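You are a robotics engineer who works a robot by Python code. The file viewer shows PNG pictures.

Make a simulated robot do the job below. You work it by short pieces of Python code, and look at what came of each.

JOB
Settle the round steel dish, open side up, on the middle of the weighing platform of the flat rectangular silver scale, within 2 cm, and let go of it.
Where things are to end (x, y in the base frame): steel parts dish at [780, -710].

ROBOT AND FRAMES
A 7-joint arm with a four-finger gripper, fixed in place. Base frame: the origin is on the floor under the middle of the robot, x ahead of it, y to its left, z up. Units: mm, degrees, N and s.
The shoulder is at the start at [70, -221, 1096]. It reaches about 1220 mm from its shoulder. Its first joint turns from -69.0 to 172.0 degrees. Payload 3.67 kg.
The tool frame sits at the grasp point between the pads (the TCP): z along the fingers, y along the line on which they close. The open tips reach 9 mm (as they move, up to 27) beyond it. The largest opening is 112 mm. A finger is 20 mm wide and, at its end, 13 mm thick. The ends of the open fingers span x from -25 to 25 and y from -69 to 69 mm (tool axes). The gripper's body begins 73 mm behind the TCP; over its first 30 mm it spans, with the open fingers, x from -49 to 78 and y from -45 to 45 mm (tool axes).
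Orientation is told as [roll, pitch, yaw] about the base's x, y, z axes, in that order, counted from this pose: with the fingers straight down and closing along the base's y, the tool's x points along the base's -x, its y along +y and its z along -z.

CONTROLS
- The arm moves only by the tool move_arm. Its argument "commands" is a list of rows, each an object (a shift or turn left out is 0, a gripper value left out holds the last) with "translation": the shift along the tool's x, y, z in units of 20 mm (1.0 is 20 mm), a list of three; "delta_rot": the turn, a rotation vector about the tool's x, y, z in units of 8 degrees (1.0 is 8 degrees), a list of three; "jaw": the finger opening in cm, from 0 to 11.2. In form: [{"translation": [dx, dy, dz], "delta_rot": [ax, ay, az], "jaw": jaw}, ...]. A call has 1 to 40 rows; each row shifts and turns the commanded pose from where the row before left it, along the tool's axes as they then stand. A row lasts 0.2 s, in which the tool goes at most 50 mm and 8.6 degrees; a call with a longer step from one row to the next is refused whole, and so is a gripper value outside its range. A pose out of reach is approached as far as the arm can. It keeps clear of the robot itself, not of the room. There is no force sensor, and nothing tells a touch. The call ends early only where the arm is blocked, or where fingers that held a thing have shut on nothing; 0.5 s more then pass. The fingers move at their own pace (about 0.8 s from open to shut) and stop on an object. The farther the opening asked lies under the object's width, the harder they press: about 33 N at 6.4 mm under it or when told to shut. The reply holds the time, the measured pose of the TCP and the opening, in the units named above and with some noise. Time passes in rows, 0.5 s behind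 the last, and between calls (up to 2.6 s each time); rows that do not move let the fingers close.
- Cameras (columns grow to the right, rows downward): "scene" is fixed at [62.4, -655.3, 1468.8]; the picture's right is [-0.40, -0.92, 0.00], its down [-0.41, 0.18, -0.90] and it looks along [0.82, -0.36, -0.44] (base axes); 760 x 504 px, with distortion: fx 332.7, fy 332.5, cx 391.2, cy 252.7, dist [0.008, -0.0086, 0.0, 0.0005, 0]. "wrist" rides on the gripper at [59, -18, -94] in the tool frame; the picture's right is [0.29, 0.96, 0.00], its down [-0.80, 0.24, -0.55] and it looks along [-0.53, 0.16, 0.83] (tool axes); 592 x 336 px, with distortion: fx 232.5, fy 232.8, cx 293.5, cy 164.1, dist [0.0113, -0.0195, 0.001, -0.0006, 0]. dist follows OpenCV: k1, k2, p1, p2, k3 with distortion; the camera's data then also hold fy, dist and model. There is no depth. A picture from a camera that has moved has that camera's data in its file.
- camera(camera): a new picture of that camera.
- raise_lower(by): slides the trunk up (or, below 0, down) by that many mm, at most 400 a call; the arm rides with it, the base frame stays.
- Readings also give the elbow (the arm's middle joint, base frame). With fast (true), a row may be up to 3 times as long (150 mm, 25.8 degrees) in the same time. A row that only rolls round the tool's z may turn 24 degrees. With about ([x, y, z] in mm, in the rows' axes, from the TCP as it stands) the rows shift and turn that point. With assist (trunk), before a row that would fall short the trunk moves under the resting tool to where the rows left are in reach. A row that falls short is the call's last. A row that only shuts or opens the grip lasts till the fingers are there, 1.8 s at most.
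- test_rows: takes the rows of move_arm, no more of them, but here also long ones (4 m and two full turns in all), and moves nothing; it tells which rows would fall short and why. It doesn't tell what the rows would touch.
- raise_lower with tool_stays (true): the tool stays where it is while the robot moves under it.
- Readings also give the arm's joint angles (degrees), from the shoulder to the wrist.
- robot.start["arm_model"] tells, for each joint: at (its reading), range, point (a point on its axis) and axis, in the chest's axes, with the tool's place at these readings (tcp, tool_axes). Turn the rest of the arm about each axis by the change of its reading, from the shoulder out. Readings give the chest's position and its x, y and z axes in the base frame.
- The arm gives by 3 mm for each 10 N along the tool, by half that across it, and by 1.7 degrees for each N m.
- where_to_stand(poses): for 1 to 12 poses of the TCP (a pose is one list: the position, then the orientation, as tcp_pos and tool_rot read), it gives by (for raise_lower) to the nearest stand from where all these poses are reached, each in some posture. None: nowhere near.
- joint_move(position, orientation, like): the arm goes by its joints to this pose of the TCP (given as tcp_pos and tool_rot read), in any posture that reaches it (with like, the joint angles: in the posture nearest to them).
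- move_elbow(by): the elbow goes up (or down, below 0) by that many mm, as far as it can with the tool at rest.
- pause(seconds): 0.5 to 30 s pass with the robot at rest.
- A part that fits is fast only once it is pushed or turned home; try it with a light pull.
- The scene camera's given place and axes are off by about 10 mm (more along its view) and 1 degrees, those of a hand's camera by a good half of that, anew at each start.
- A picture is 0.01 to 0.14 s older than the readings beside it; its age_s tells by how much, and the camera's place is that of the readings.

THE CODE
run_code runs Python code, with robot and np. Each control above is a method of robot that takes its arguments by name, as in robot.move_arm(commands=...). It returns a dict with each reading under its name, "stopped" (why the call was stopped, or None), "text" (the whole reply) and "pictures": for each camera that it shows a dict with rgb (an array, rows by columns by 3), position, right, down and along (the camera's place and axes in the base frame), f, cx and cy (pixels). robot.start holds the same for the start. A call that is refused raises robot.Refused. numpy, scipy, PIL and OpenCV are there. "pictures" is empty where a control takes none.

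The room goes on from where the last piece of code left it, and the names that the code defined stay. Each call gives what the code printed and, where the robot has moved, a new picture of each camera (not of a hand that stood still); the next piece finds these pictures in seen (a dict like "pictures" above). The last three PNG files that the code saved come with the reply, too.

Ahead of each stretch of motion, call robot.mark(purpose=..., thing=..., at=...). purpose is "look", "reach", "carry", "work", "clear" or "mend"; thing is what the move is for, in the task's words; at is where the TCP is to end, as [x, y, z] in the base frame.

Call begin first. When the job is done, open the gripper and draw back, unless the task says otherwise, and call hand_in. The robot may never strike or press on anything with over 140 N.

Request:
begin()

```text
The code runs in /workdir/runs/start0.
time: 0.0
tcp_pos: [426.1, -598.0, 1167.3]
tool_rot: [0.0, 0.0, 0.0]
gripper_width: 111.8
joint angles: [134.8, -15.3, -84.8, 115.8, -132.6, 79.2, 85.8]
elbow: [435.6, -120.3, 1454.5]
trunk travel left (down, up): [-544.0, 296.0]
chest position: [0.5, -1.6, 1095.6]
chest axes: [[1.0, 0.0002, -0.0001], [-0.0002, 1.0, 0.0004], [0.0001, -0.0004, 1.0]]
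at 0 s; pictures: scene, wrist
```

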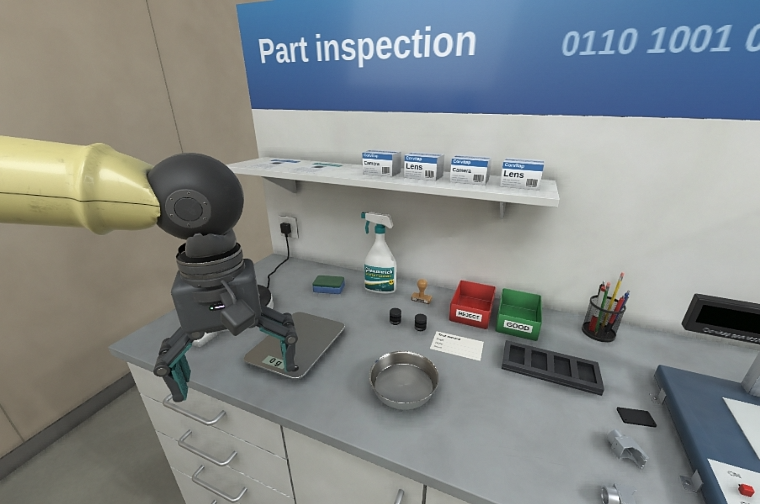

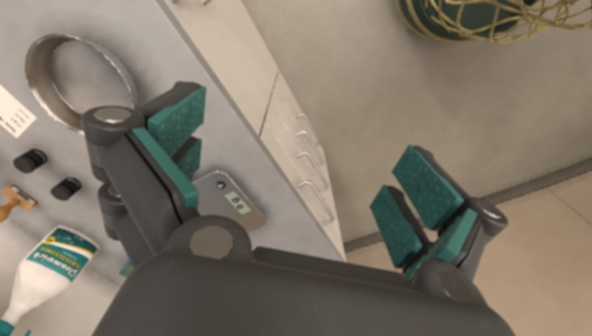

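```python
import cv2, json
from PIL import Image
s=robot.start
for k,v in s.items():
    if k not in('pictures',): print(k, v)
for c,p in s['pictures'].items():
    print(c,{k:v for k,v in p.items() if k!='rgb'})
im=s['pictures']['scene']['rgb']
Image.fromarray(im[280:440,220:460]).resize((1440,960),Image.LANCZOS).save('a.png')
im=s['pictures']['wrist']['rgb']
Image.fromarray(im[0:270,0:300]).resize((1200,1080),Image.LANCZOS).save('b.png')
```

```text
stopped None
text time: 0.0
tcp_pos: [426.1, -598.0, 1167.3]
tool_rot: [0.0, 0.0, 0.0]
gripper_width: 111.8
joint angles: [134.8, -15.3, -84.8, 115.8, -132.6, 79.2, 85.8]
elbow: [435.6, -120.3, 1454.5]
trunk travel left (down, up): [-544.0, 296.0]
chest position: [0.5, -1.6, 1095.6]
chest axes: [[1.0, 0.0002, -0.0001], [-0.0002, 1.0, 0.0004], [0.0001, -0.0004, 1.0]]
time 0.0
tcp_pos [426.1, -598.0, 1167.3]
tool_rot [0.0, 0.0, 0.0]
gripper_width 111.8
joint angles [134.8, -15.3, -84.8, 115.8, -132.6, 79.2, 85.8]
elbow [435.6, -120.3, 1454.5]
trunk travel left (down, up) [-544.0, 296.0]
chest position [0.5, -1.6, 1095.6]
chest axes [[1.0, 0.0002, -0.0001], [-0.0002, 1.0, 0.0004], [0.0001, -0.0004, 1.0]]
arm_model {'at': [134.79, -15.26, -84.8, 115.76, -132.56, 79.21, 85.77], 'range': [[-66.0, 170.0], [-23.0, 147.0], [-147.0, 147.0], [2.0, 144.0], [-164.0, 164.0], [-115.0, 115.0], [-172.0, 172.0]], 'point': [[69.8, -135.8, 0.1], [69.8, -221.1, 0.2], [176.6, -180.0, 106.2], [435.0, -119.2, 358.0], [450.3, -276.3, 353.6], [426.7, -596.1, 292.7], [426.7, -596.1, 237.7]], 'axis': [[0.0, -1.0, 0.0004], [0.7046, -0.0003, -0.7096], [0.6846, 0.2634, 0.6797], [0.6848, 0.0872, -0.7235], [-0.0725, -0.9797, -0.1867], [0.9973, -0.0738, 0.0002], [0.0001, -0.0005, -1.0]], 'slides': [False, False, False, False, False, False, False], 'tcp': [426.7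, -596.2, 71.2], 'tool_axes': [[-1.0, 0.0, -0.0001], [0.0, 1.0, -0.0005], [0.0001, -0.0005, -1.0]]}
scene {'position': array([  62.4, -655.3, 1468.8]), 'right': array([-0.3962, -0.9182,  0.    ]), 'down': array([-0.4068,  0.1756, -0.8965]), 'along': array([ 0.8231, -0.3552, -0.4431]), 'f': 332.7, 'cx': 391.2, 'cy': 252.7, 'fy': 332.5, 'dist': array([ 0.008 , -0.0086,  0.    ,  0.0005,  0.    ]), 'model': 'radial', 'age_s': 0.031}
wrist {'position': array([ 368.4, -613.2, 1262.2]), 'right': array([-0.2887,  0.9574,  0.0011]), 'down': array([0.7975, 0.2399, 0.5534]), 'along': array([ 0.5297,  0.1606, -0.8329]), 'f': 232.5, 'cx': 293.5, 'cy': 164.1, 'fy': 232.8, 'dist': array([ 0.0113, -0.0195,  0.001 , -0.0006,  0.    ]), 'model': 'radial', 'age_s': 0.047}
at 0 s; pictures: a.png, b.png
```

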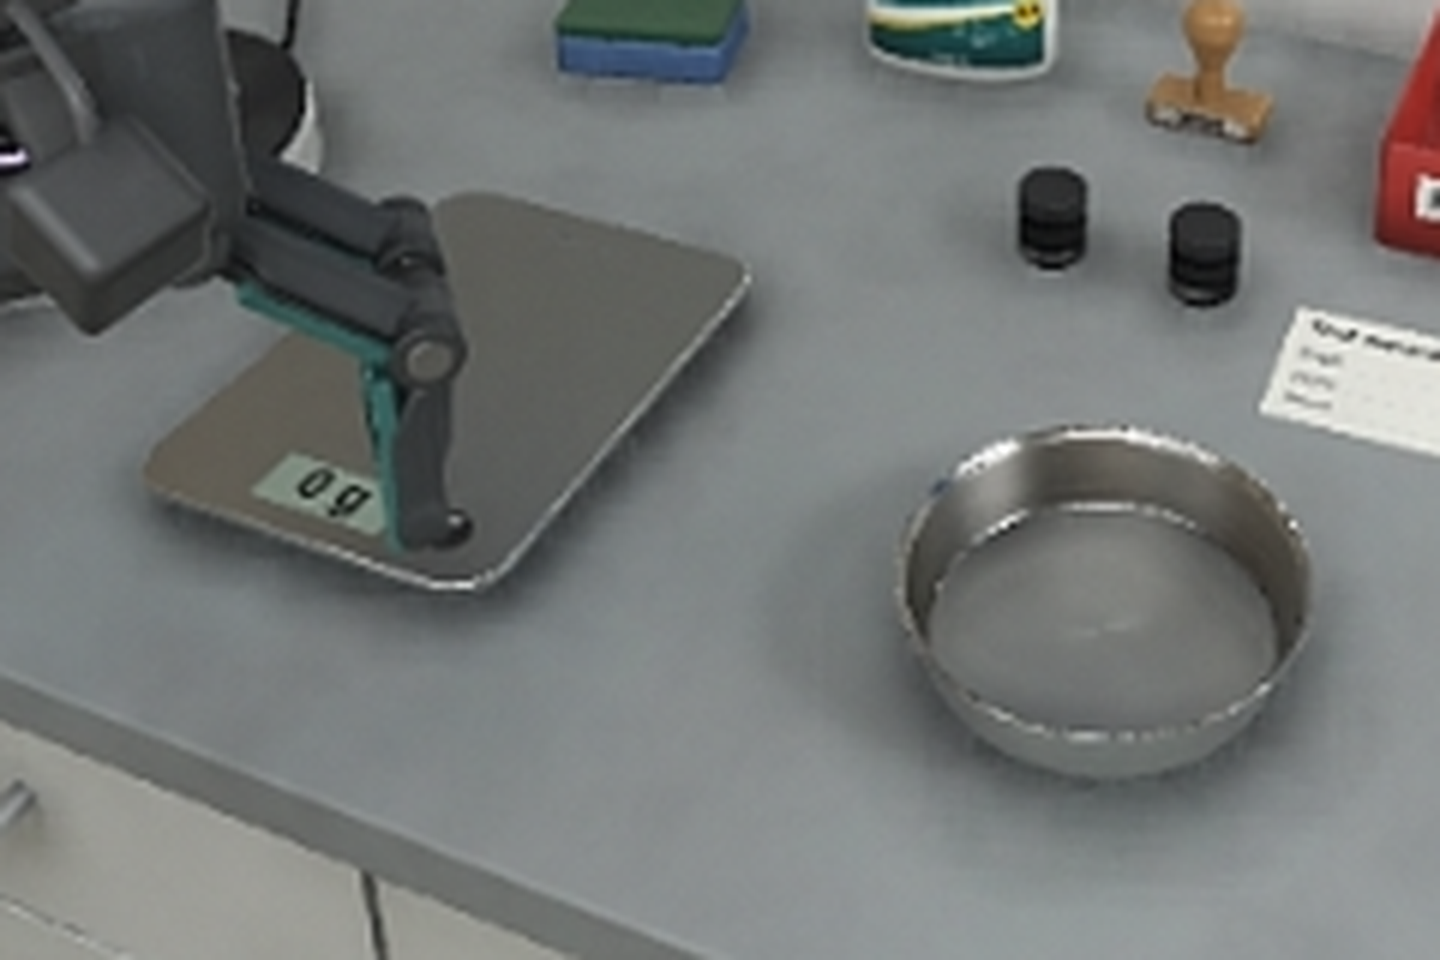

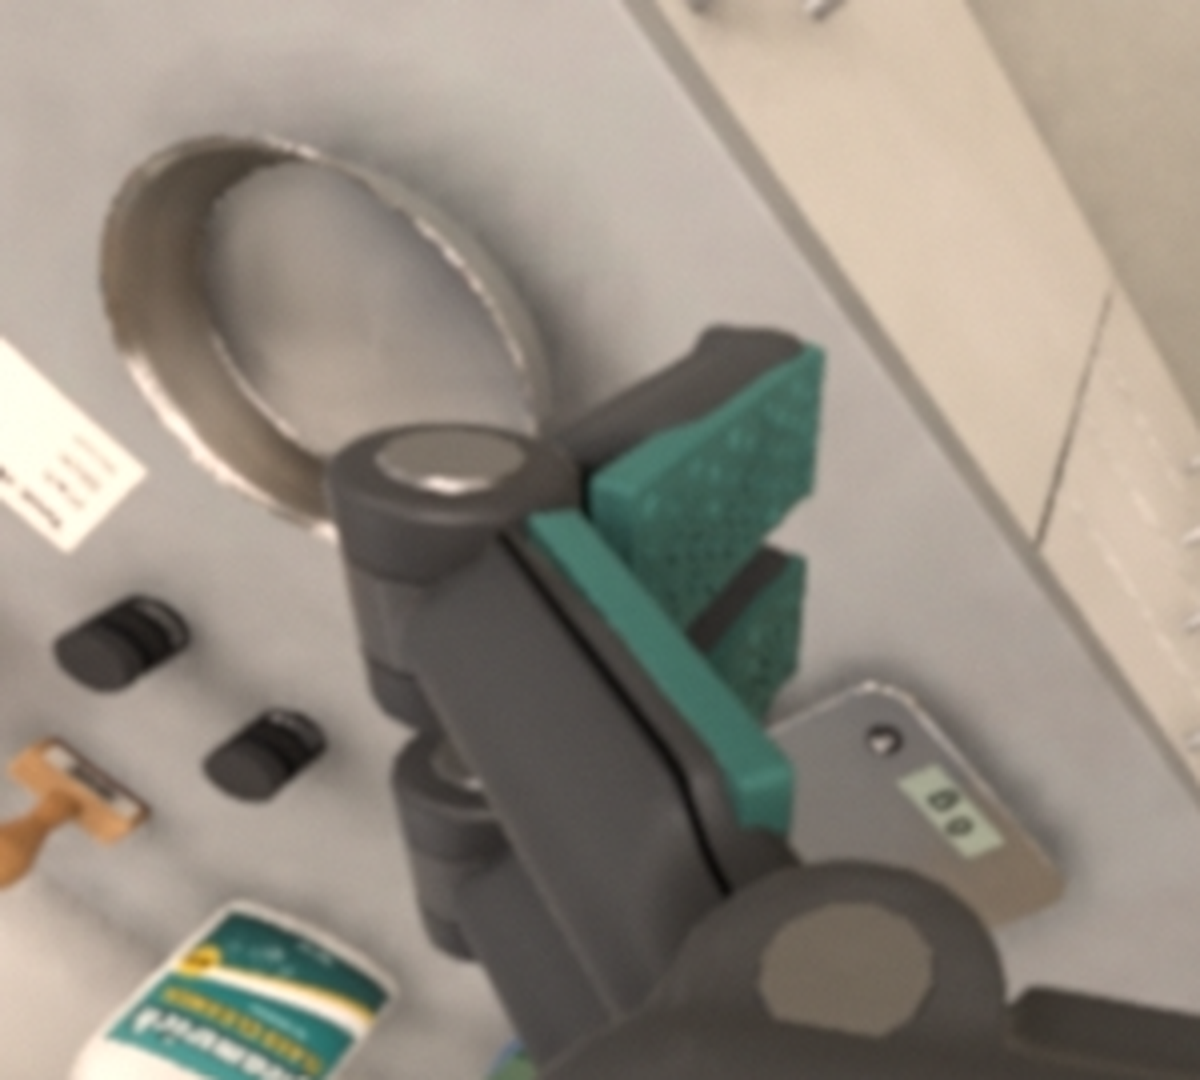

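```python
from scipy.optimize import least_squares
from scipy.spatial.transform import Rotation as Rot
def KD(p): return np.array([[p['f'],0,p['cx']],[0,p['fy'],p['cy']],[0,0,1.]]),np.array(p['dist'],float)
def Rc(p): return np.array([p['right'],p['down'],p['along']],float)
def ray(p,uv):
    K,D=KD(p); n=cv2.undistortPoints(np.array(uv,float).reshape(-1,1,2),K,D).reshape(-1,2)
    d=np.c_[n,np.ones(len(n))]@Rc(p); return d/np.linalg.norm(d,axis=1)[:,None]
def proj(p,X):
    K,D=KD(p); Xc=(np.array(X,float).reshape(-1,3)-p['position'])@Rc(p).T
    return cv2.projectPoints(Xc,np.zeros(3),np.zeros(3),K,D)[0].reshape(-1,2)
def onz(p,uv,z):
    d=ray(p,uv); o=np.array(p['position']); return o+d*((z-o[2])/d[:,2])[:,None]
def tri(ps,uvs):
    A=np.zeros((3,3));b=np.zeros(3);L=[]
    for p,uv in zip(ps,uvs):
        d=ray(p,uv)[0];M=np.eye(3)-np.outer(d,d);A+=M;b+=M@p['position'];L.append((M,p['position']))
    X=np.linalg.solve(A,b);return X,[round(float(np.linalg.norm(M@(X-o))),1) for M,o in L]
S0=s['pictures']['scene'];W0=s['pictures']['wrist']
zs=lambda u,v:(220+u/6-.5,280+v/6-.5)
zw=lambda u,v:(u/4-.5,v/4-.5)
np.set_printoptions(precision=1,suppress=True)
for n,a,b in [('paper nl',(1260,410),(147,470)),('paper fl',(1300,308),(68,552)),('disp nl',(252,490),(1003,838)),('disp fl',(292,453),(972,860)),('lens1',(1052,188),(240,768)),('lens2',(1205,225),(90,658)),('button',(450,527),(884,741))]:
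    print(n,*tri([S0,W0],[zs(*a),zw(*b)]))
rs=[zs(*q) for q in [(897,580),(915,520),(960,470),(1030,437),(1100,428),(1180,442),(1250,478),(1298,530),(1314,590),(1300,645),(1260,692),(1190,725),(1110,737),(1030,728),(965,695),(915,645)]]
rw=[zw(*q) for q in [(102,270),(115,195),(160,152),(230,135),(310,152),(400,200),(470,270),(520,350),(535,410),(130,365),(180,435),(250,498),(320,532)]]
for z in (860,880,900,920,940):
    for p,r in((S0,rs),(W0,rw)):
        P=onz(p,r,z)[:,:2]
        f=least_squares(lambda x:np.linalg.norm(P-x[:2],axis=1)-x[2],[*P.mean(0),70]);print(z,f.x,np.std(f.fun))
```

```text
paper nl [  658.9 -1025.1   849.3] [8.3, 8.3]
paper fl [  716.  -1077.8   849.5] [10.6, 10.6]
disp nl [ 901.7 -594.1  737.4] [2.0, 2.0]
disp fl [1035.8 -611.1  640.2] [0.4, 0.4]
lens1 [ 795.2 -981.4  892.4] [8.9, 8.9]
lens2 [  739.3 -1036.1   893.8] [9.8, 9.8]
button [ 773.6 -681.5  800.4] [1.7, 1.7]
860 [ 583.1 -911.9   80.2] 1.2774757592775288
860 [ 584.1 -932.1   89.1] 0.5654526537450083
880 [ 566.  -903.5   77.6] 1.2355087501028483
880 [ 573.4 -916.2   84.7] 0.5373346699685169
900 [ 548.9 -895.1   74.9] 1.1935417409281543
900 [ 562.6 -900.4   80.3] 0.5092166861920606
920 [ 531.8 -886.6   72.3] 1.151574731753473
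920 [ 551.9 -884.5   75.8] 0.4810987024155609
940 [ 514.7 -878.2   69.7] 1.1096077225787653
940 [ 541.2 -868.6   71.4] 0.45298071863908534
at 0 s; pictures: none, as the robot has not moved
```

```python
sc=[zs(*q) for q in [(125,482),(475,600),(768,265),(463,180)]]
for z in (820,840,860,880,900):
    P=onz(S0,sc,z);print(z,P[:,:2].tolist(),P.mean(0),np.linalg.norm(P-np.roll(P,1,0),axis=1))
    print('  button',onz(S0,zs(450,527),z),onz(W0,zw(884,741),z),'disp',onz(S0,zs(252,490),z),onz(W0,zw(1003,838),z))
    print('  edge S',onz(S0,[zs(0,672),zs(720,955),(111,346)],z)[:,:2].round().tolist(),'W',onz(W0,[zw(622,0),zw(1200,805)],z)[:,:2].round().tolist())
Image.fromarray(S0['rgb']).resize((1520,1008),Image.LANCZOS).save('a.png')
```

```text
820 [[835.4237649541512, -551.2562626175788], [705.9378561131665, -682.6714446831973], [868.6612888641016, -856.9218970942802], [1005.0492023710189, -725.3827733498321]] [ 853.8 -704.1  820. ] [243.1 184.5 238.4 189.5]
  button [[ 751.1 -679.5  820. ]] [[ 757.9 -679.9  820. ]] disp [[ 808.  -602.6  820. ]] [[ 816.9 -595.6  820. ]]
  edge S [[744.0, -503.0], [514.0, -734.0], [1036.0, -219.0]] W [[417.0, -823.0], [752.0, -481.0]]
840 [[811.5944257138876, -554.4635294912663], [686.1000677003068, -681.8276886818655], [843.8073650396842, -850.7066721530261], [975.99096555317, -723.2223919272109]] [ 829.4 -702.6  840. ] [235.6 178.8 231.1 183.6]
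  button [[ 729.8 -678.7  840. ]] [[ 740.2 -676.9  840. ]] disp [[ 785.  -604.2  840. ]] [[ 796.6 -596.4  840. ]]
  edge S [[723.0, -508.0], [500.0, -732.0], [1006.0, -232.0]] W [[415.0, -814.0], [735.0, -487.0]]
860 [[787.7650864736241, -557.6707963649537], [666.2622792874472, -680.9839326805339], [818.9534412152668, -844.4914472117722], [946.9327287353211, -721.0620105045897]] [ 805.  -701.1  860. ] [228.1 173.1 223.7 177.8]
  button [[ 708.6 -678.   860. ]] [[ 722.6 -673.8  860. ]] disp [[ 762.  -605.9  860. ]] [[ 776.3 -597.2  860. ]]
  edge S [[702.0, -513.0], [487.0, -729.0], [976.0, -245.0]] W [[413.0, -804.0], [718.0, -493.0]]
880 [[763.9357472333604, -560.8780632386412], [646.4244908745876, -680.1401766792023], [794.0995173908493, -838.2762222705181], [917.8744919174723, -718.9016290819685]] [ 780.6 -699.5  880. ] [220.6 167.4 216.4 172. ]
  button [[ 687.4 -677.2  880. ]] [[ 705.  -670.8  880. ]] disp [[ 739.  -607.5  880. ]] [[ 756. -598.  880.]]
  edge S [[681.0, -517.0], [473.0, -727.0], [946.0, -259.0]] W [[410.0, -795.0], [700.0, -499.0]]
900 [[740.1064079930968, -564.0853301123286], [626.5867024617279, -679.2964206778707], [769.2455935664319, -832.0609973292642], [888.8162550996233, -716.7412476593472]] [ 756.2 -698.   900. ] [213.1 161.7 209.  166.1]
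  button [[ 666.1 -676.5  900. ]] [[ 687.4 -667.8  900. ]] disp [[ 716.  -609.1  900. ]] [[ 735.7 -598.8  900. ]]
  edge S [[660.0, -522.0], [459.0, -724.0], [916.0, -272.0]] W [[408.0, -785.0], [683.0, -505.0]]
at 0 s; pictures: a.png
```

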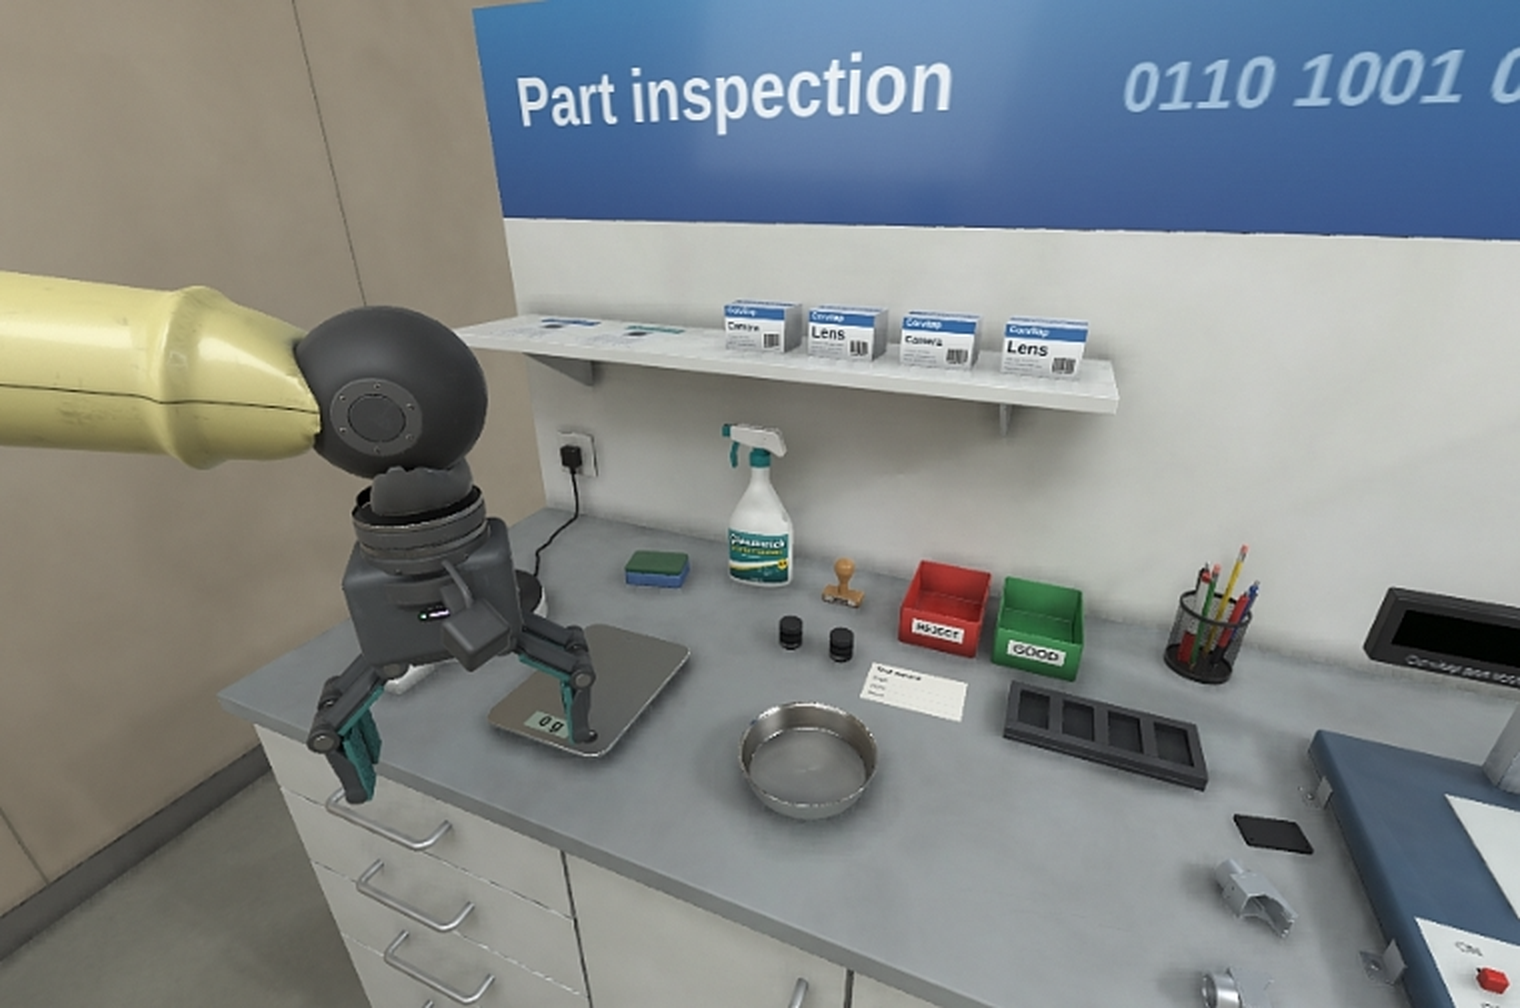

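```python
bs=[zs(*q) for q in [(929,625),(940,582),(980,540),(1040,512),(1100,505),(1165,516),(1225,550),(1265,600),(1278,650)]]
bw=[zw(*q) for q in [(290,160),(240,175),(210,215),(203,275),(218,340),(250,397),(295,440)]]
def circ(P):
    f=least_squares(lambda x:np.linalg.norm(P[:,:2]-x[:2],axis=1)-x[2],[*P[:,:2].mean(0),70]);return f.x,np.std(f.fun)
for p,r,b in((S0,rs,bs),(W0,rw,bw)):
    c,_=circ(onz(p,r,910))
    f=least_squares(lambda x:np.linalg.norm(onz(p,b,x[0])[:,:2]-c[:2],axis=1)-x[1],[870,65]);print(c,f.x,np.std(f.fun))
R0=np.diag([-1.,1,-1])
def Rof(rpy): return Rot.from_euler('xyz',rpy,degrees=True).as_matrix()@R0
def rows_from(p0,r0,poses,jaws=None):
    rows=[];p=np.array(p0,float);R=Rof(r0)
    for i,(q,rq) in enumerate(poses):
        Q=Rof(rq)
        row={'translation':(R.T@(np.array(q)-p)/20).tolist(),'delta_rot':(np.degrees(Rot.from_matrix(R.T@Q).as_rotvec())/8).tolist()}
        if jaws is not None and jaws[i] is not None: row['jaw']=float(jaws[i])
        rows.append(row);p=np.array(q,float);R=Q
    return rows
def ease(n):
    t=np.arange(1,n+1)/n;return t*t*(3-2*t)
def line(p0,r0,p1,r1,n):
    p0,r0,p1,r1=[np.array(a,float) for a in(p0,r0,p1,r1)]
    return [(p0+(p1-p0)*t,r0+(r1-r0)*t) for t in ease(n)]
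def brief(r): print({k:r[k] for k in('stopped','time','tcp_pos','tool_rot','gripper_width','joint angles','elbow')})
T=[-11,0,0]
print(robot.test_rows(commands=rows_from(s['tcp_pos'],s['tool_rot'],[([558,-800,1010],T),([558,-820,905],T),([558,-820,980],T),([780,-636,980],T),([780,-636,920],T),([770,-610,1050],T)]))['text'])
```

```text
[ 540.3 -890.8   73.6] [877.5  64.7] 0.7875956104255917
[ 557.3 -892.4   78.1] [880.8  66.6] 1.107175549214734
every row is in reach
at 0 s; pictures: scene, wrist
```

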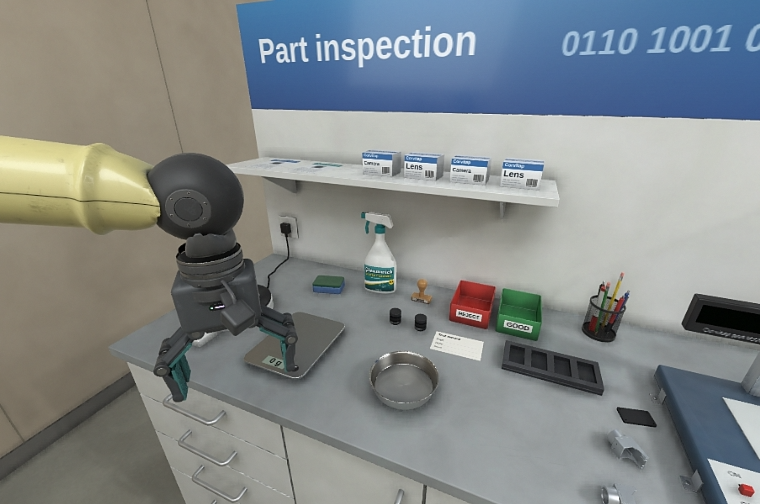

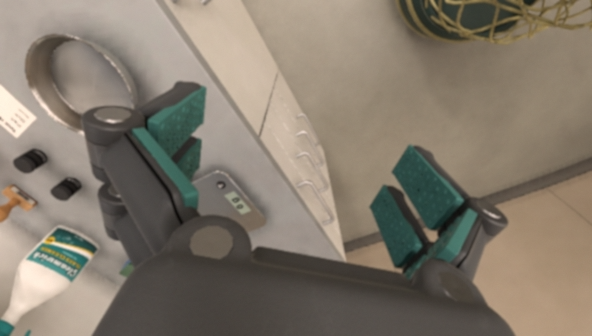

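```python
T=[-12,0,0];P1=[558,-801,1000]
robot.mark(purpose='reach',thing='round steel dish',at=P1)
n=12
r=robot.move_arm(commands=rows_from(s['tcp_pos'],s['tool_rot'],line(s['tcp_pos'],s['tool_rot'],P1,T,n),np.linspace(11.2,4.5,n+1)[1:]))
brief(r);print(r['pictures'].keys())
```

```text
{'stopped': None, 'time': 3.5, 'tcp_pos': [558.1, -799.0, 999.5], 'tool_rot': [-12.0, -0.2, 0.1], 'gripper_width': 45.2, 'joint angles': [118.5, 3.3, -75.8, 94.8, -118.0, 61.6, 89.3], 'elbow': [529.9, -289.8, 1335.4]}
dict_keys([])
at 4 s; pictures: scene, wrist
```

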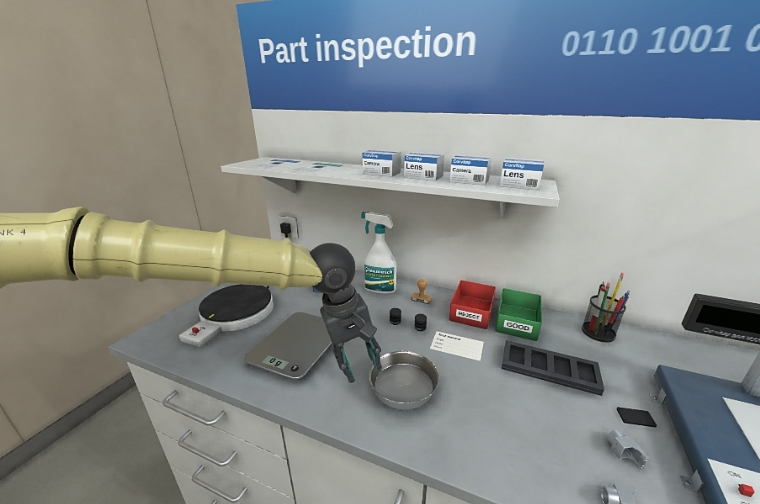

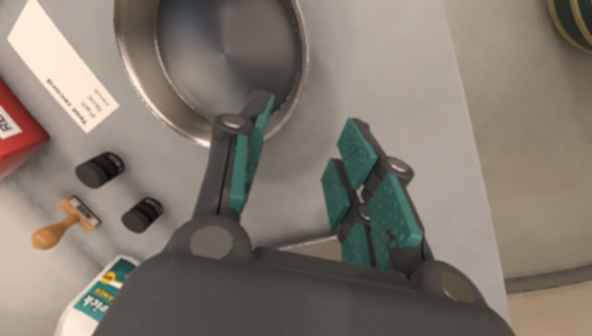

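```python
S1=seen['scene'];W1=seen['wrist'];r1=r
print({k:v for k,v in W1.items() if k!='rgb'})
Image.fromarray(W1['rgb'][0:280,0:360]).resize((1440,1120),Image.LANCZOS).save('a.png')
Image.fromarray(S1['rgb'][280:440,220:460]).resize((1440,960),Image.LANCZOS).save('b.png')
```

```text
{'position': array([ 499.4, -796.3, 1095.8]), 'right': array([-0.3,  0.9, -0.2]), 'down': array([0.8, 0.4, 0.5]), 'along': array([ 0.5, -0. , -0.8]), 'f': 232.5, 'cx': 293.5, 'cy': 164.1, 'fy': 232.8, 'dist': array([ 0., -0.,  0., -0.,  0.]), 'model': 'radial', 'age_s': 0.045}
at 4 s; pictures: a.png, b.png
```

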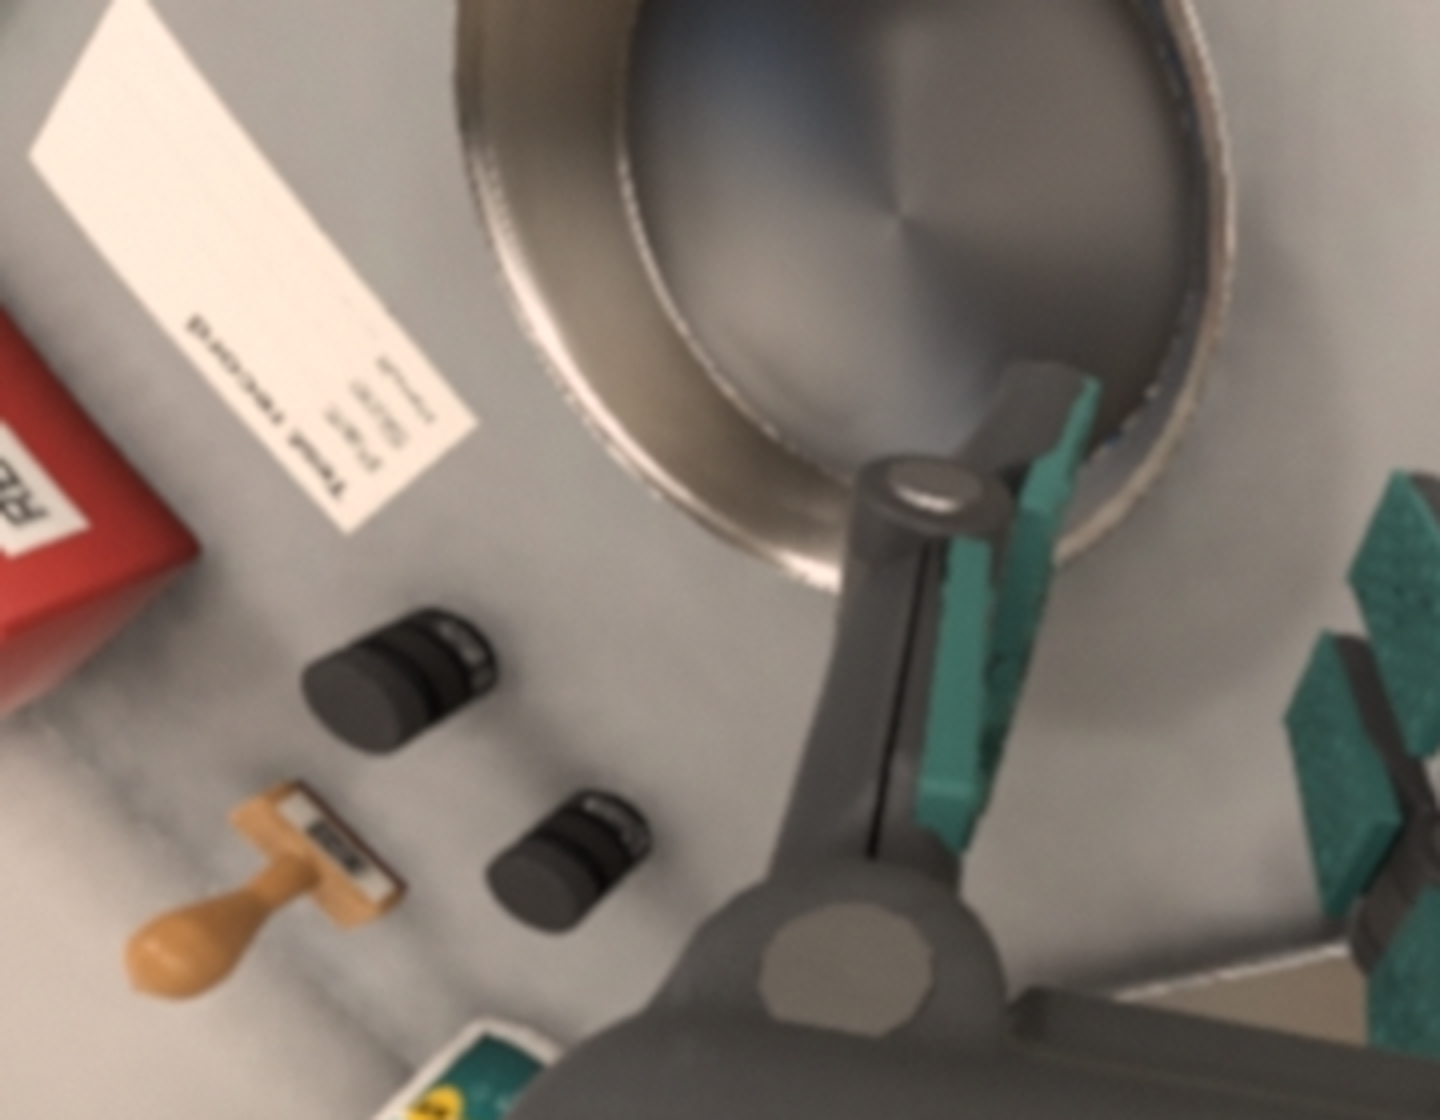

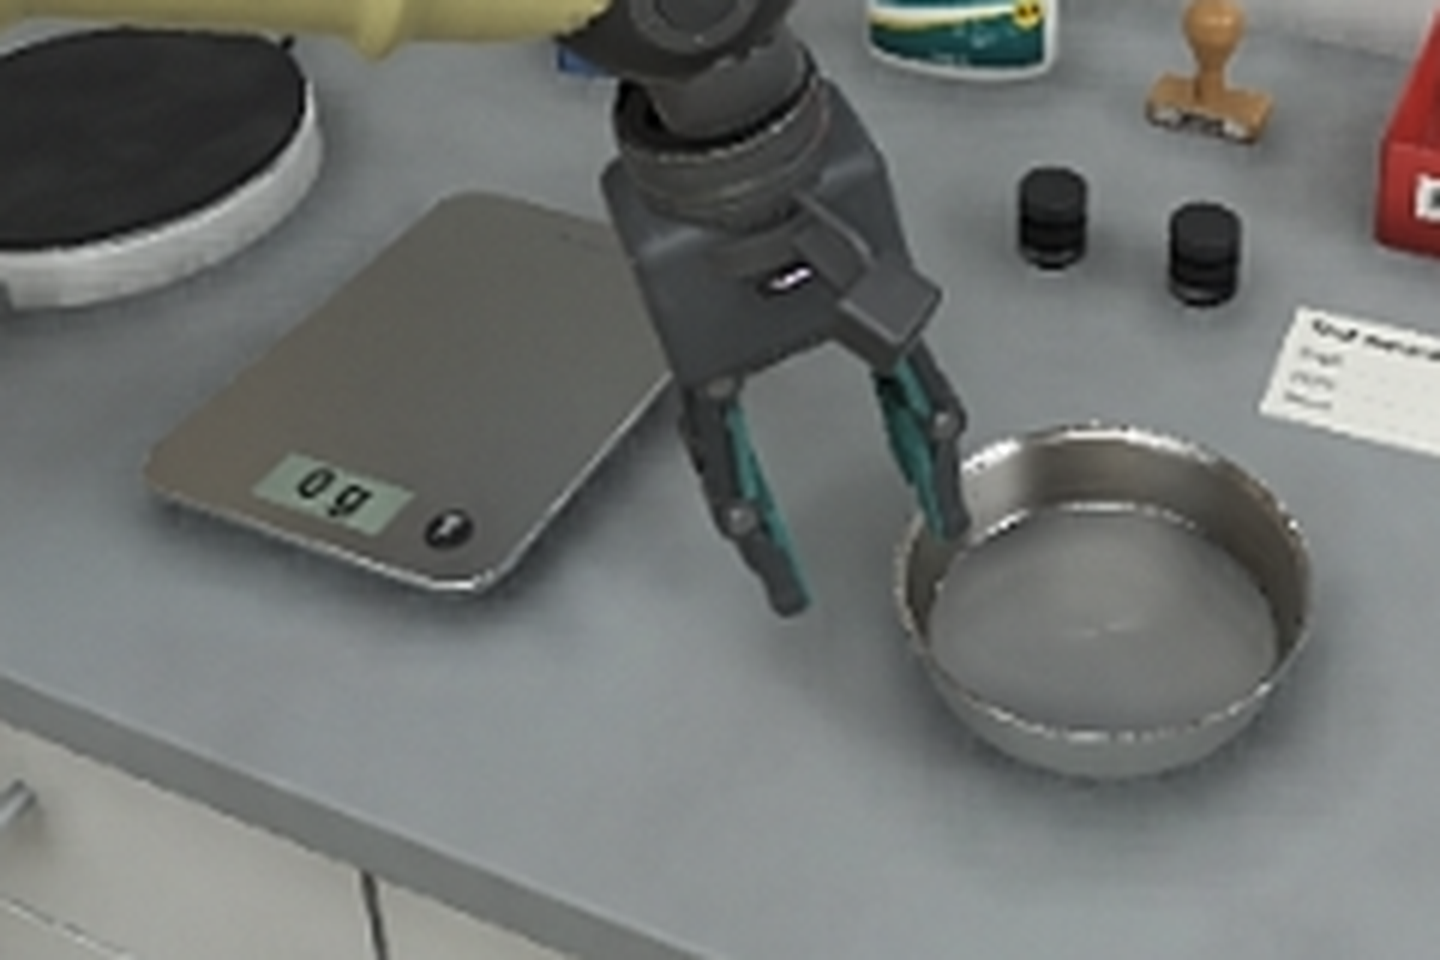

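```python
a=np.hstack([W0['rgb'][100:320,300:520],W1['rgb'][100:320,300:520]])
Image.fromarray(a).resize((1760,880),Image.LANCZOS).save('a.png')
Image.fromarray(S0['rgb'][260:420,120:360]).resize((1440,960),Image.LANCZOS).save('b.png')
Image.fromarray(S1['rgb'][230:390,340:580]).resize((1440,960),Image.LANCZOS).save('c.png')
```

```text
at 4 s; pictures: a.png, b.png, c.png
```

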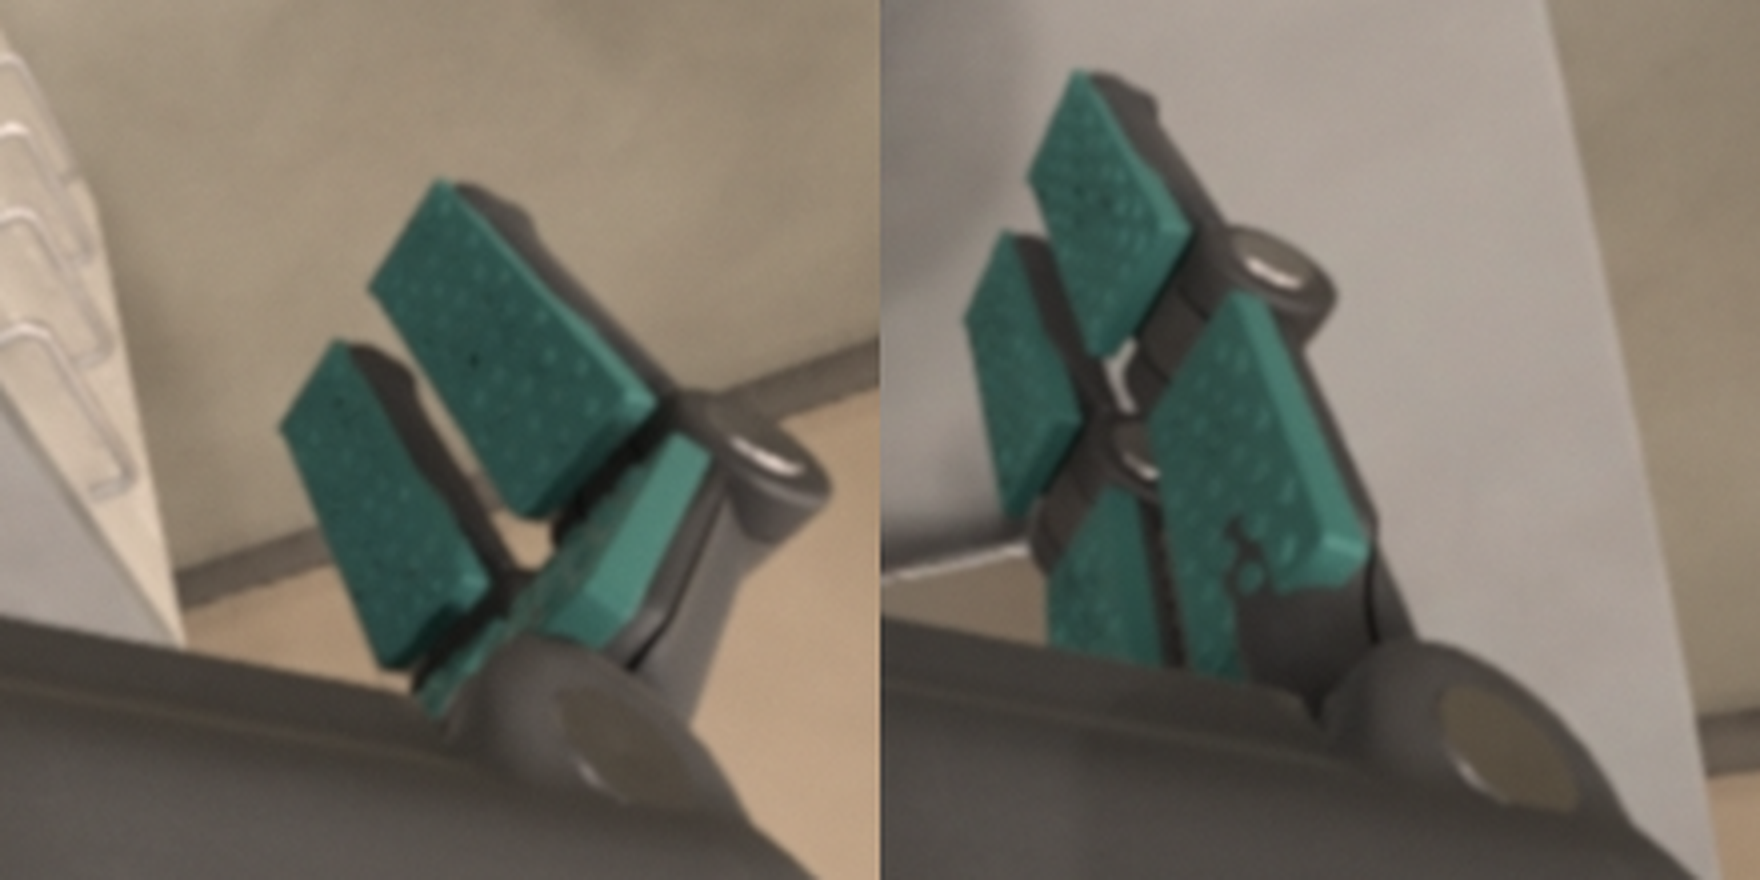

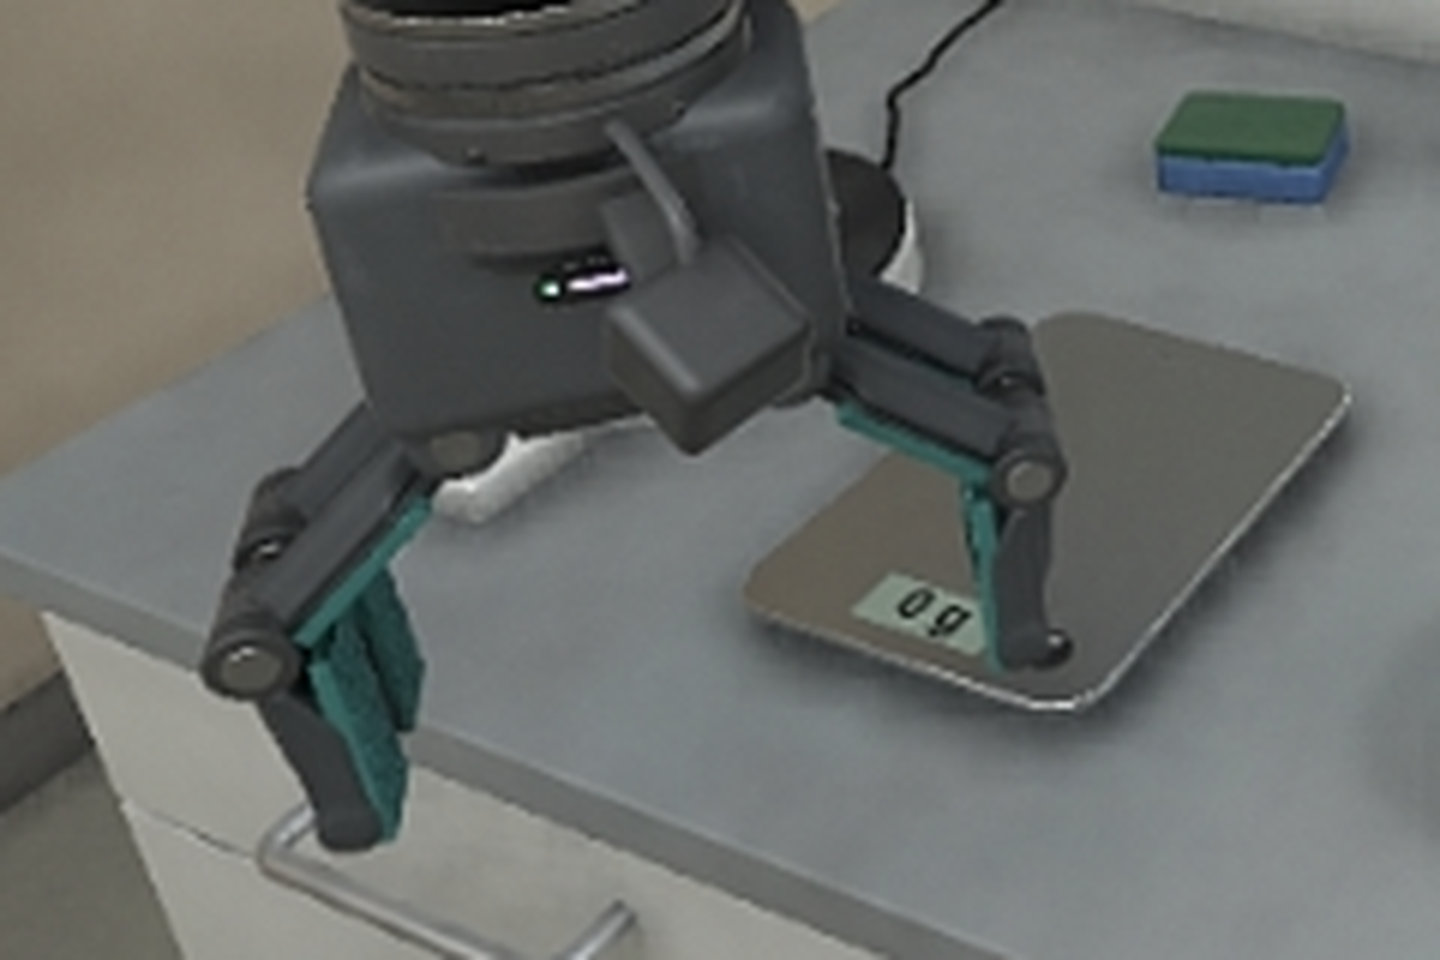

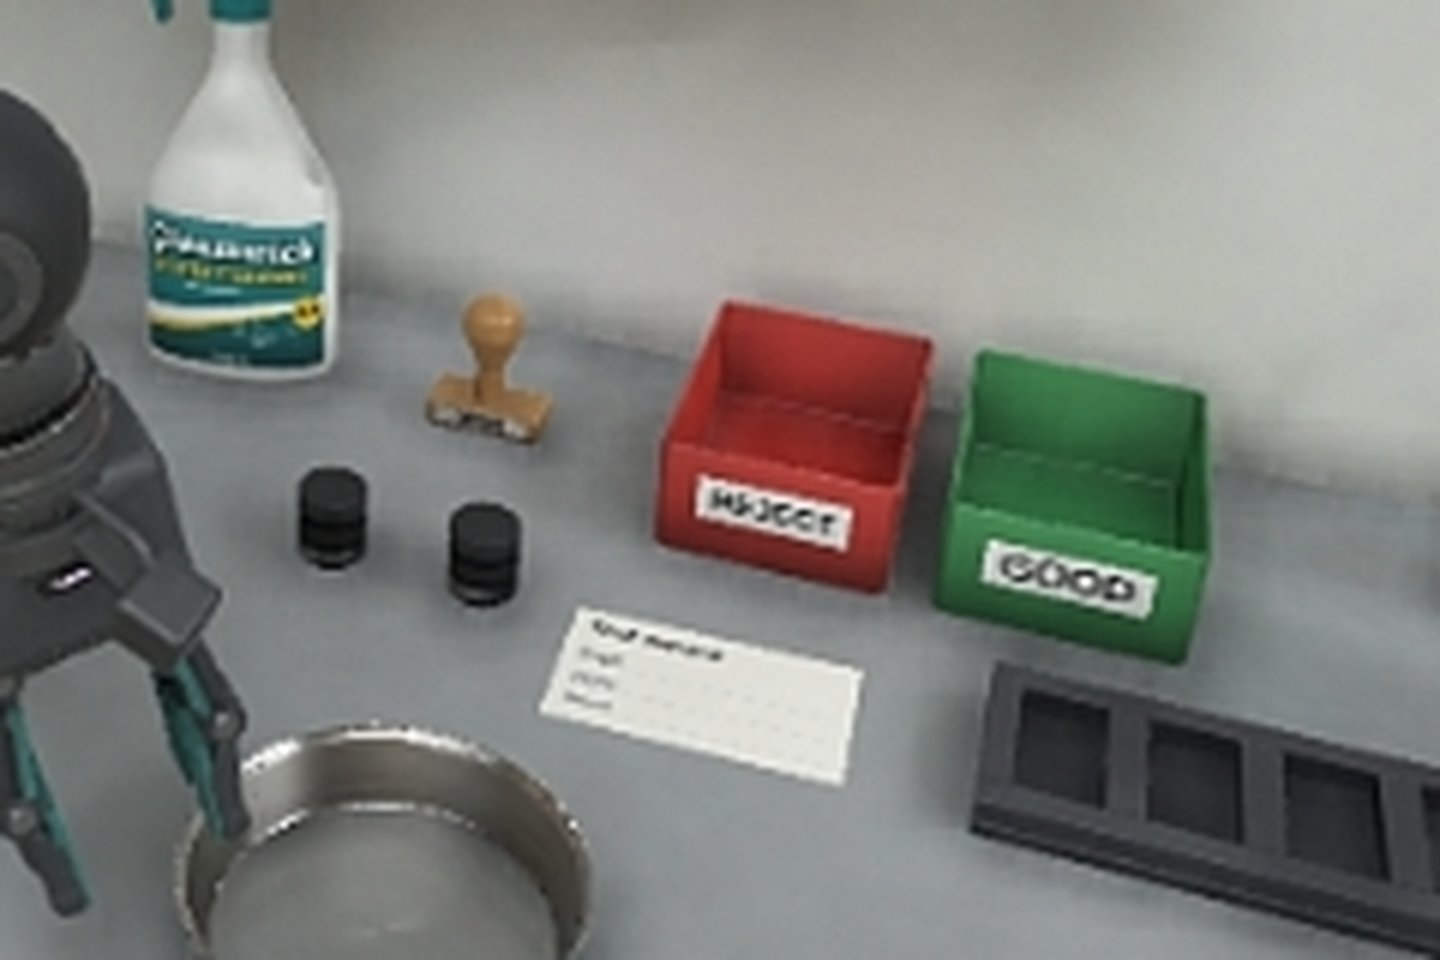

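```python
zb=lambda u,v:(120+u/6-.5,260+v/6-.5)
zc=lambda u,v:(340+u/6-.5,230+v/6-.5)
za0=lambda u,v:(300+u/4-.5,100+v/4-.5)
za1=lambda u,v:(300+(u-880)/4-.5,100+v/4-.5)
poses={0:(np.array(s['tcp_pos']),Rof(s['tool_rot'])),1:(np.array(r1['tcp_pos']),Rof(r1['tool_rot']))}
views={'S':S0,'W0':W0,'W1':W1}
def corr(p,e):
    q=dict(p);R=Rc(p);q['position']=np.array(p['position'])+e[:3]@R
    R=Rot.from_rotvec(np.radians(e[3:])).as_matrix()@R;q['right'],q['down'],q['along']=R;return q
pts={'pnl':{'S':zs(1260,410),'W0':zw(147,470),'W1':zw(480,424)},
'pfl':{'S':zs(1299,307),'W0':zw(68,552),'W1':zw(348,536)},
'pfr':{'S':zc(864,671),'W1':zw(27,155)},
'l1':{'S':zs(1053,189),'W0':zw(240,772),'W1':zw(534,886)},
'l2':{'S':zs(1206,226),'W0':zw(90,660),'W1':zw(356,702)},
'knob':{'S':zc(495,322),'W1':zw(177,950)},
'dnl':{'S':zs(252,490),'W0':zw(1003,838)},'dfl':{'S':zs(291,452),'W0':zw(972,860)},
'dnr':{'S':zs(376,536),'W0':zw(934,762)},'dfr':{'S':zs(415,493),'W0':zw(898,783)},
'but':{'S':zs(449,528),'W0':zw(884,741)}}
rw1=[zw(*q) for q in [(459,10),(459,90),(472,190),(507,290),(570,400),(660,492),(750,555),(825,585),(1075,555),(1140,490),(1195,395),(1226,290),(1231,200),(1217,100),(1188,10)]]
bw1=[zw(*q) for q in [(634,10),(622,100),(626,190),(655,280),(700,358),(760,425),(830,472)]]
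# gripper points: name -> [(view, pose, sign, uv)]
gp={'base':[('W0',0,-1,zw(846,968)),('W0',0,1,za0(625,748)),('S',1,1,zs(722,386)),('S',0,1,zb(455,449))],
'mid0':[('W0',0,-1,zw(450,461)),('W0',0,1,za0(762,447)),('S',0,1,zb(249,668)),('S',0,-1,zb(1029,479))],
'mid1':[('W1',1,-1,zw(935,485)),('W1',1,1,za1(1275,262)),('S',1,1,zs(740,517)),('S',1,-1,zs(946,424))],
'tip0':[('W0',0,-1,zw(822,347)),('W0',0,1,za0(438,180)),('S',0,1,zb(394,841)),('S',0,-1,zb(993,671))],
'tip1':[('W1',1,-1,zw(1099,378)),('W1',1,1,za1(1076,70)),('S',1,1,zs(812,604)),('S',1,-1,zs(936,540))]}
x0={'eS':np.zeros(6),'eW':np.zeros(6),'dish':np.array([558,-895,910,76,875,65.]),'zb':np.array([865.]),'zsc':np.array([885.])}
for k,o in pts.items(): x0[k]=onz(S0,o['S'],880)[0]
for k,v in dict(base=[25,30,-70],mid0=[25,68,-35],mid1=[25,34,-20],tip0=[25,56,9],tip1=[25,22.5,27]).items(): x0[k]=np.array(v,float)
for v in views:
    if v!='S': x0['n'+v]=np.zeros(6)
def pack(d): return np.concatenate(list(d.values()))
def unpack(x,d):
    o={};i=0
    for k,v in d.items(): o[k]=x[i:i+len(v)];i+=len(v)
    return o
def cres(p,uv,c,z,rad):
    P=onz(p,uv,z);d=P[:,:2]-c;Q=np.c_[c+d/np.linalg.norm(d,axis=1)[:,None]*rad,np.full(len(P),z)]
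    t=np.c_[-d[:,1],d[:,0],np.zeros(len(P))]*0.01;a=proj(p,Q);tt=proj(p,Q+t)-a;tt/=np.linalg.norm(tt,axis=1)[:,None]
    e=np.array(uv)-a;return e[:,0]*tt[:,1]-e[:,1]*tt[:,0]
def cams(d): return {v:(corr(p,d['eS']) if v=='S' else corr(p,d['eW']+d['n'+v])) for v,p in views.items()}
rims={'S':rs,'W0':rw,'W1':rw1};bots={'S':bs,'W0':bw,'W1':bw1};cens={'W1':zw(901,219)}
def res(x):
    d=unpack(x,x0);C=cams(d);R=[d['eS']/[8,8,14,.8,.8,.8],d['eW']/[4,4,6,.5,.5,.5]]
    for v in views:
        if v!='S':R.append(d['n'+v]/[.7,.7,.7,.15,.15,.15])
    for k,o in pts.items():
        for v,uv in o.items(): R.append((proj(C[v],d[k])[0]-uv)/.5)
        if k[0]=='p':R.append((d[k][2:]-d['zb'])/.5)
        if k[0]=='d' or k=='but':R.append((d[k][2:]-d['zsc'])/.7)
    for k,o in gp.items():
        for v,i,sg,uv in o: R.append((proj(C[v],poses[i][0]+poses[i][1]@(d[k]*[1,sg,1]))[0]-uv)/(.7 if v=='S' else 1.5))
    R.append((d['tip0']-[24.5,56,9])/1.);R.append((d['tip1'][:2]-[24.5,22.6])/1.)
    D=d['dish']
    for v,u in rims.items():R.append(cres(C[v],u,D[:2],D[2],D[3])/.8)
    for v,u in bots.items():R.append(cres(C[v],u,D[:2],D[4],D[5])/1.2)
    for v,u in cens.items():R.append((proj(C[v],[*D[:2],d['zb'][0]+2])[0]-u)/1.5)
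    return np.concatenate(R)
f=least_squares(res,pack(x0),loss='soft_l1');d=unpack(f.x,x0);sd=unpack(np.sqrt(np.diag(np.linalg.inv(f.jac.T@f.jac))),x0)
for k in d:print(k,d[k],sd[k])
print(np.std(f.fun),np.abs(f.fun).max())
C=cams(d);P=onz(C['S'],sc,d['zsc'][0]);print(P,P.mean(0))
```

```text
eS [ -1.3  -2.7 -14.9  -1.5  -0.    0.6] [2.7 2.5 2.4 0.2 0.2 0.2]
eW [ -4.4  -1.5 -14.4  -0.4   0.4  -0.1] [1.1 1.2 1.6 0.3 0.2 0.2]
dish [ 537.9 -891.4  937.7   74.7  908.6   63.8] [1.4 0.9 2.2 0.4 2.7 1.1]
zb [896.6] [3.1]
zsc [916.4] [8.6]
pnl [  631.3 -1009.5   896.6] [2.4 2.1 3.1]
pfl [  687.3 -1061.2   896.6] [2.9 2.5 3.1]
pfr [  600.1 -1155.2   896.6] [2.4 3.  3.1]
l1 [ 766.2 -973.2  932.5] [5.5 3.8 4.4]
l2 [  713.1 -1025.3   933.4] [4.2 3.8 3.9]
knob [  836.6 -1094.    959.3] [6.2 4.7 3.8]
dnl [ 719.9 -611.1  916.5] [9.1 1.3 8.7]
dfl [ 739.2 -625.1  916.4] [9.5 1.7 8.7]
dnr [ 677.9 -653.   916.4] [8.2 1.3 8.7]
dfr [ 696.4 -668.9  916.4] [8.6 1.5 8.7]
but [ 671.7 -678.7  916.4] [8.1 1.5 8.6]
base [ 25.1  28.  -76.4] [1.3 0.5 1.5]
mid0 [ 25.1  68.5 -39.7] [1.2 0.7 1.6]
mid1 [ 25.4  35.8 -22.2] [1.4 0.8 2.4]
tip0 [24.2 56.1  9.1] [0.9 0.5 1. ]
tip1 [24.6 22.9 26.3] [0.9 0.5 2.5]
nW0 [-1.  -0.4 -0.1 -0.   0.   0. ] [1.  0.7 0.7 0.1 0.1 0.1]
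nW1 [ 0.7  0.3  0.1  0.  -0.  -0. ] [0.9 0.7 0.7 0.1 0.1 0.1]
0.5401139629744203 3.027014017908565
[[ 745.3 -565.4  916.4]
 [ 631.4 -682.   916.4]
 [ 783.3 -837.2  916.4]
 [ 904.7 -719.3  916.4]] [ 766.2 -701.   916.4]
at 4 s; pictures: none, as the robot has not moved
```

```python
for k in('pnl','pfl','l1','l2'):print(k,*tri([W0,W1],[pts[k]['W0'],pts[k]['W1']]))
gp_all=gp;gp={}
f2=least_squares(res,pack(x0),loss='soft_l1');d2=unpack(f2.x,x0)
for k in('eS','eW','dish','zb','zsc'):print(k,d2[k])
gp=gp_all
for k,o in gp.items():
    for v,i,sg,uv in o:
        X=poses[i][0]+poses[i][1]@(d[k]*[1,sg,1]);print(k,v,proj(C[v],X)[0]-uv,proj(views[v],X)[0]-uv)
```

```text
pnl [ 629.7 -983.3  901.8] [2.4, 2.4]
pfl [  679.  -1026.8   905.4] [2.6, 2.6]
l1 [ 803.5 -983.6  900.9] [1.7, 1.7]
l2 [  751.7 -1046.    897.1] [2.2, 2.2]
eS [ -6.4   1.  -14.   -1.5  -0.1   0.4]
eW [-0.6  1.1 -3.5 -0.3  0.5 -0.3]
dish [ 545.5 -888.7  927.2   75.5  898.    64.4]
zb [886.2]
zsc [911.1]
base W0 [ 0.3 -0. ] [-81.8  19.4]
base W0 [-0.   0.2] [22.6 29.7]
base S [-0.3  0. ] [-0.8 -8. ]
base S [-0.1  0.2] [-7.3 -6.1]
mid0 W0 [-0.9  0.1] [-71.2 -22.7]
mid0 W0 [-0.5 -1. ] [16.3  0. ]
mid0 S [ 0.  -0.1] [-7.2 -5. ]
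mid0 S [-0.3 -0.1] [-3.2 -7.4]
mid1 W1 [0.3 0.3] [-24.4 -13.7]
mid1 W1 [0.4 0.5] [ 5.9 -3.9]
mid1 S [0.1 0.4] [ 0.1 -7.4]
mid1 S [0.  0.2] [ 0.4 -8.2]
tip0 W0 [-0.  -0.4] [-28.1 -19. ]
tip0 W0 [ 0.3 -0.2] [ 2. -8.]
tip0 S [ 0.2 -0.6] [-4.8 -5.4]
tip0 S [0.2 0.3] [-2.1 -6.3]
tip1 W1 [0.2 0.9] [-10.9 -11.8]
tip1 W1 [ 0.1 -0.3] [-1.9 -9.4]
tip1 S [ 0.2 -0.4] [ 0.6 -8.4]
tip1 S [0.6 0.3] [ 1.2 -8. ]
at 4 s; pictures: none, as the robot has not moved
```

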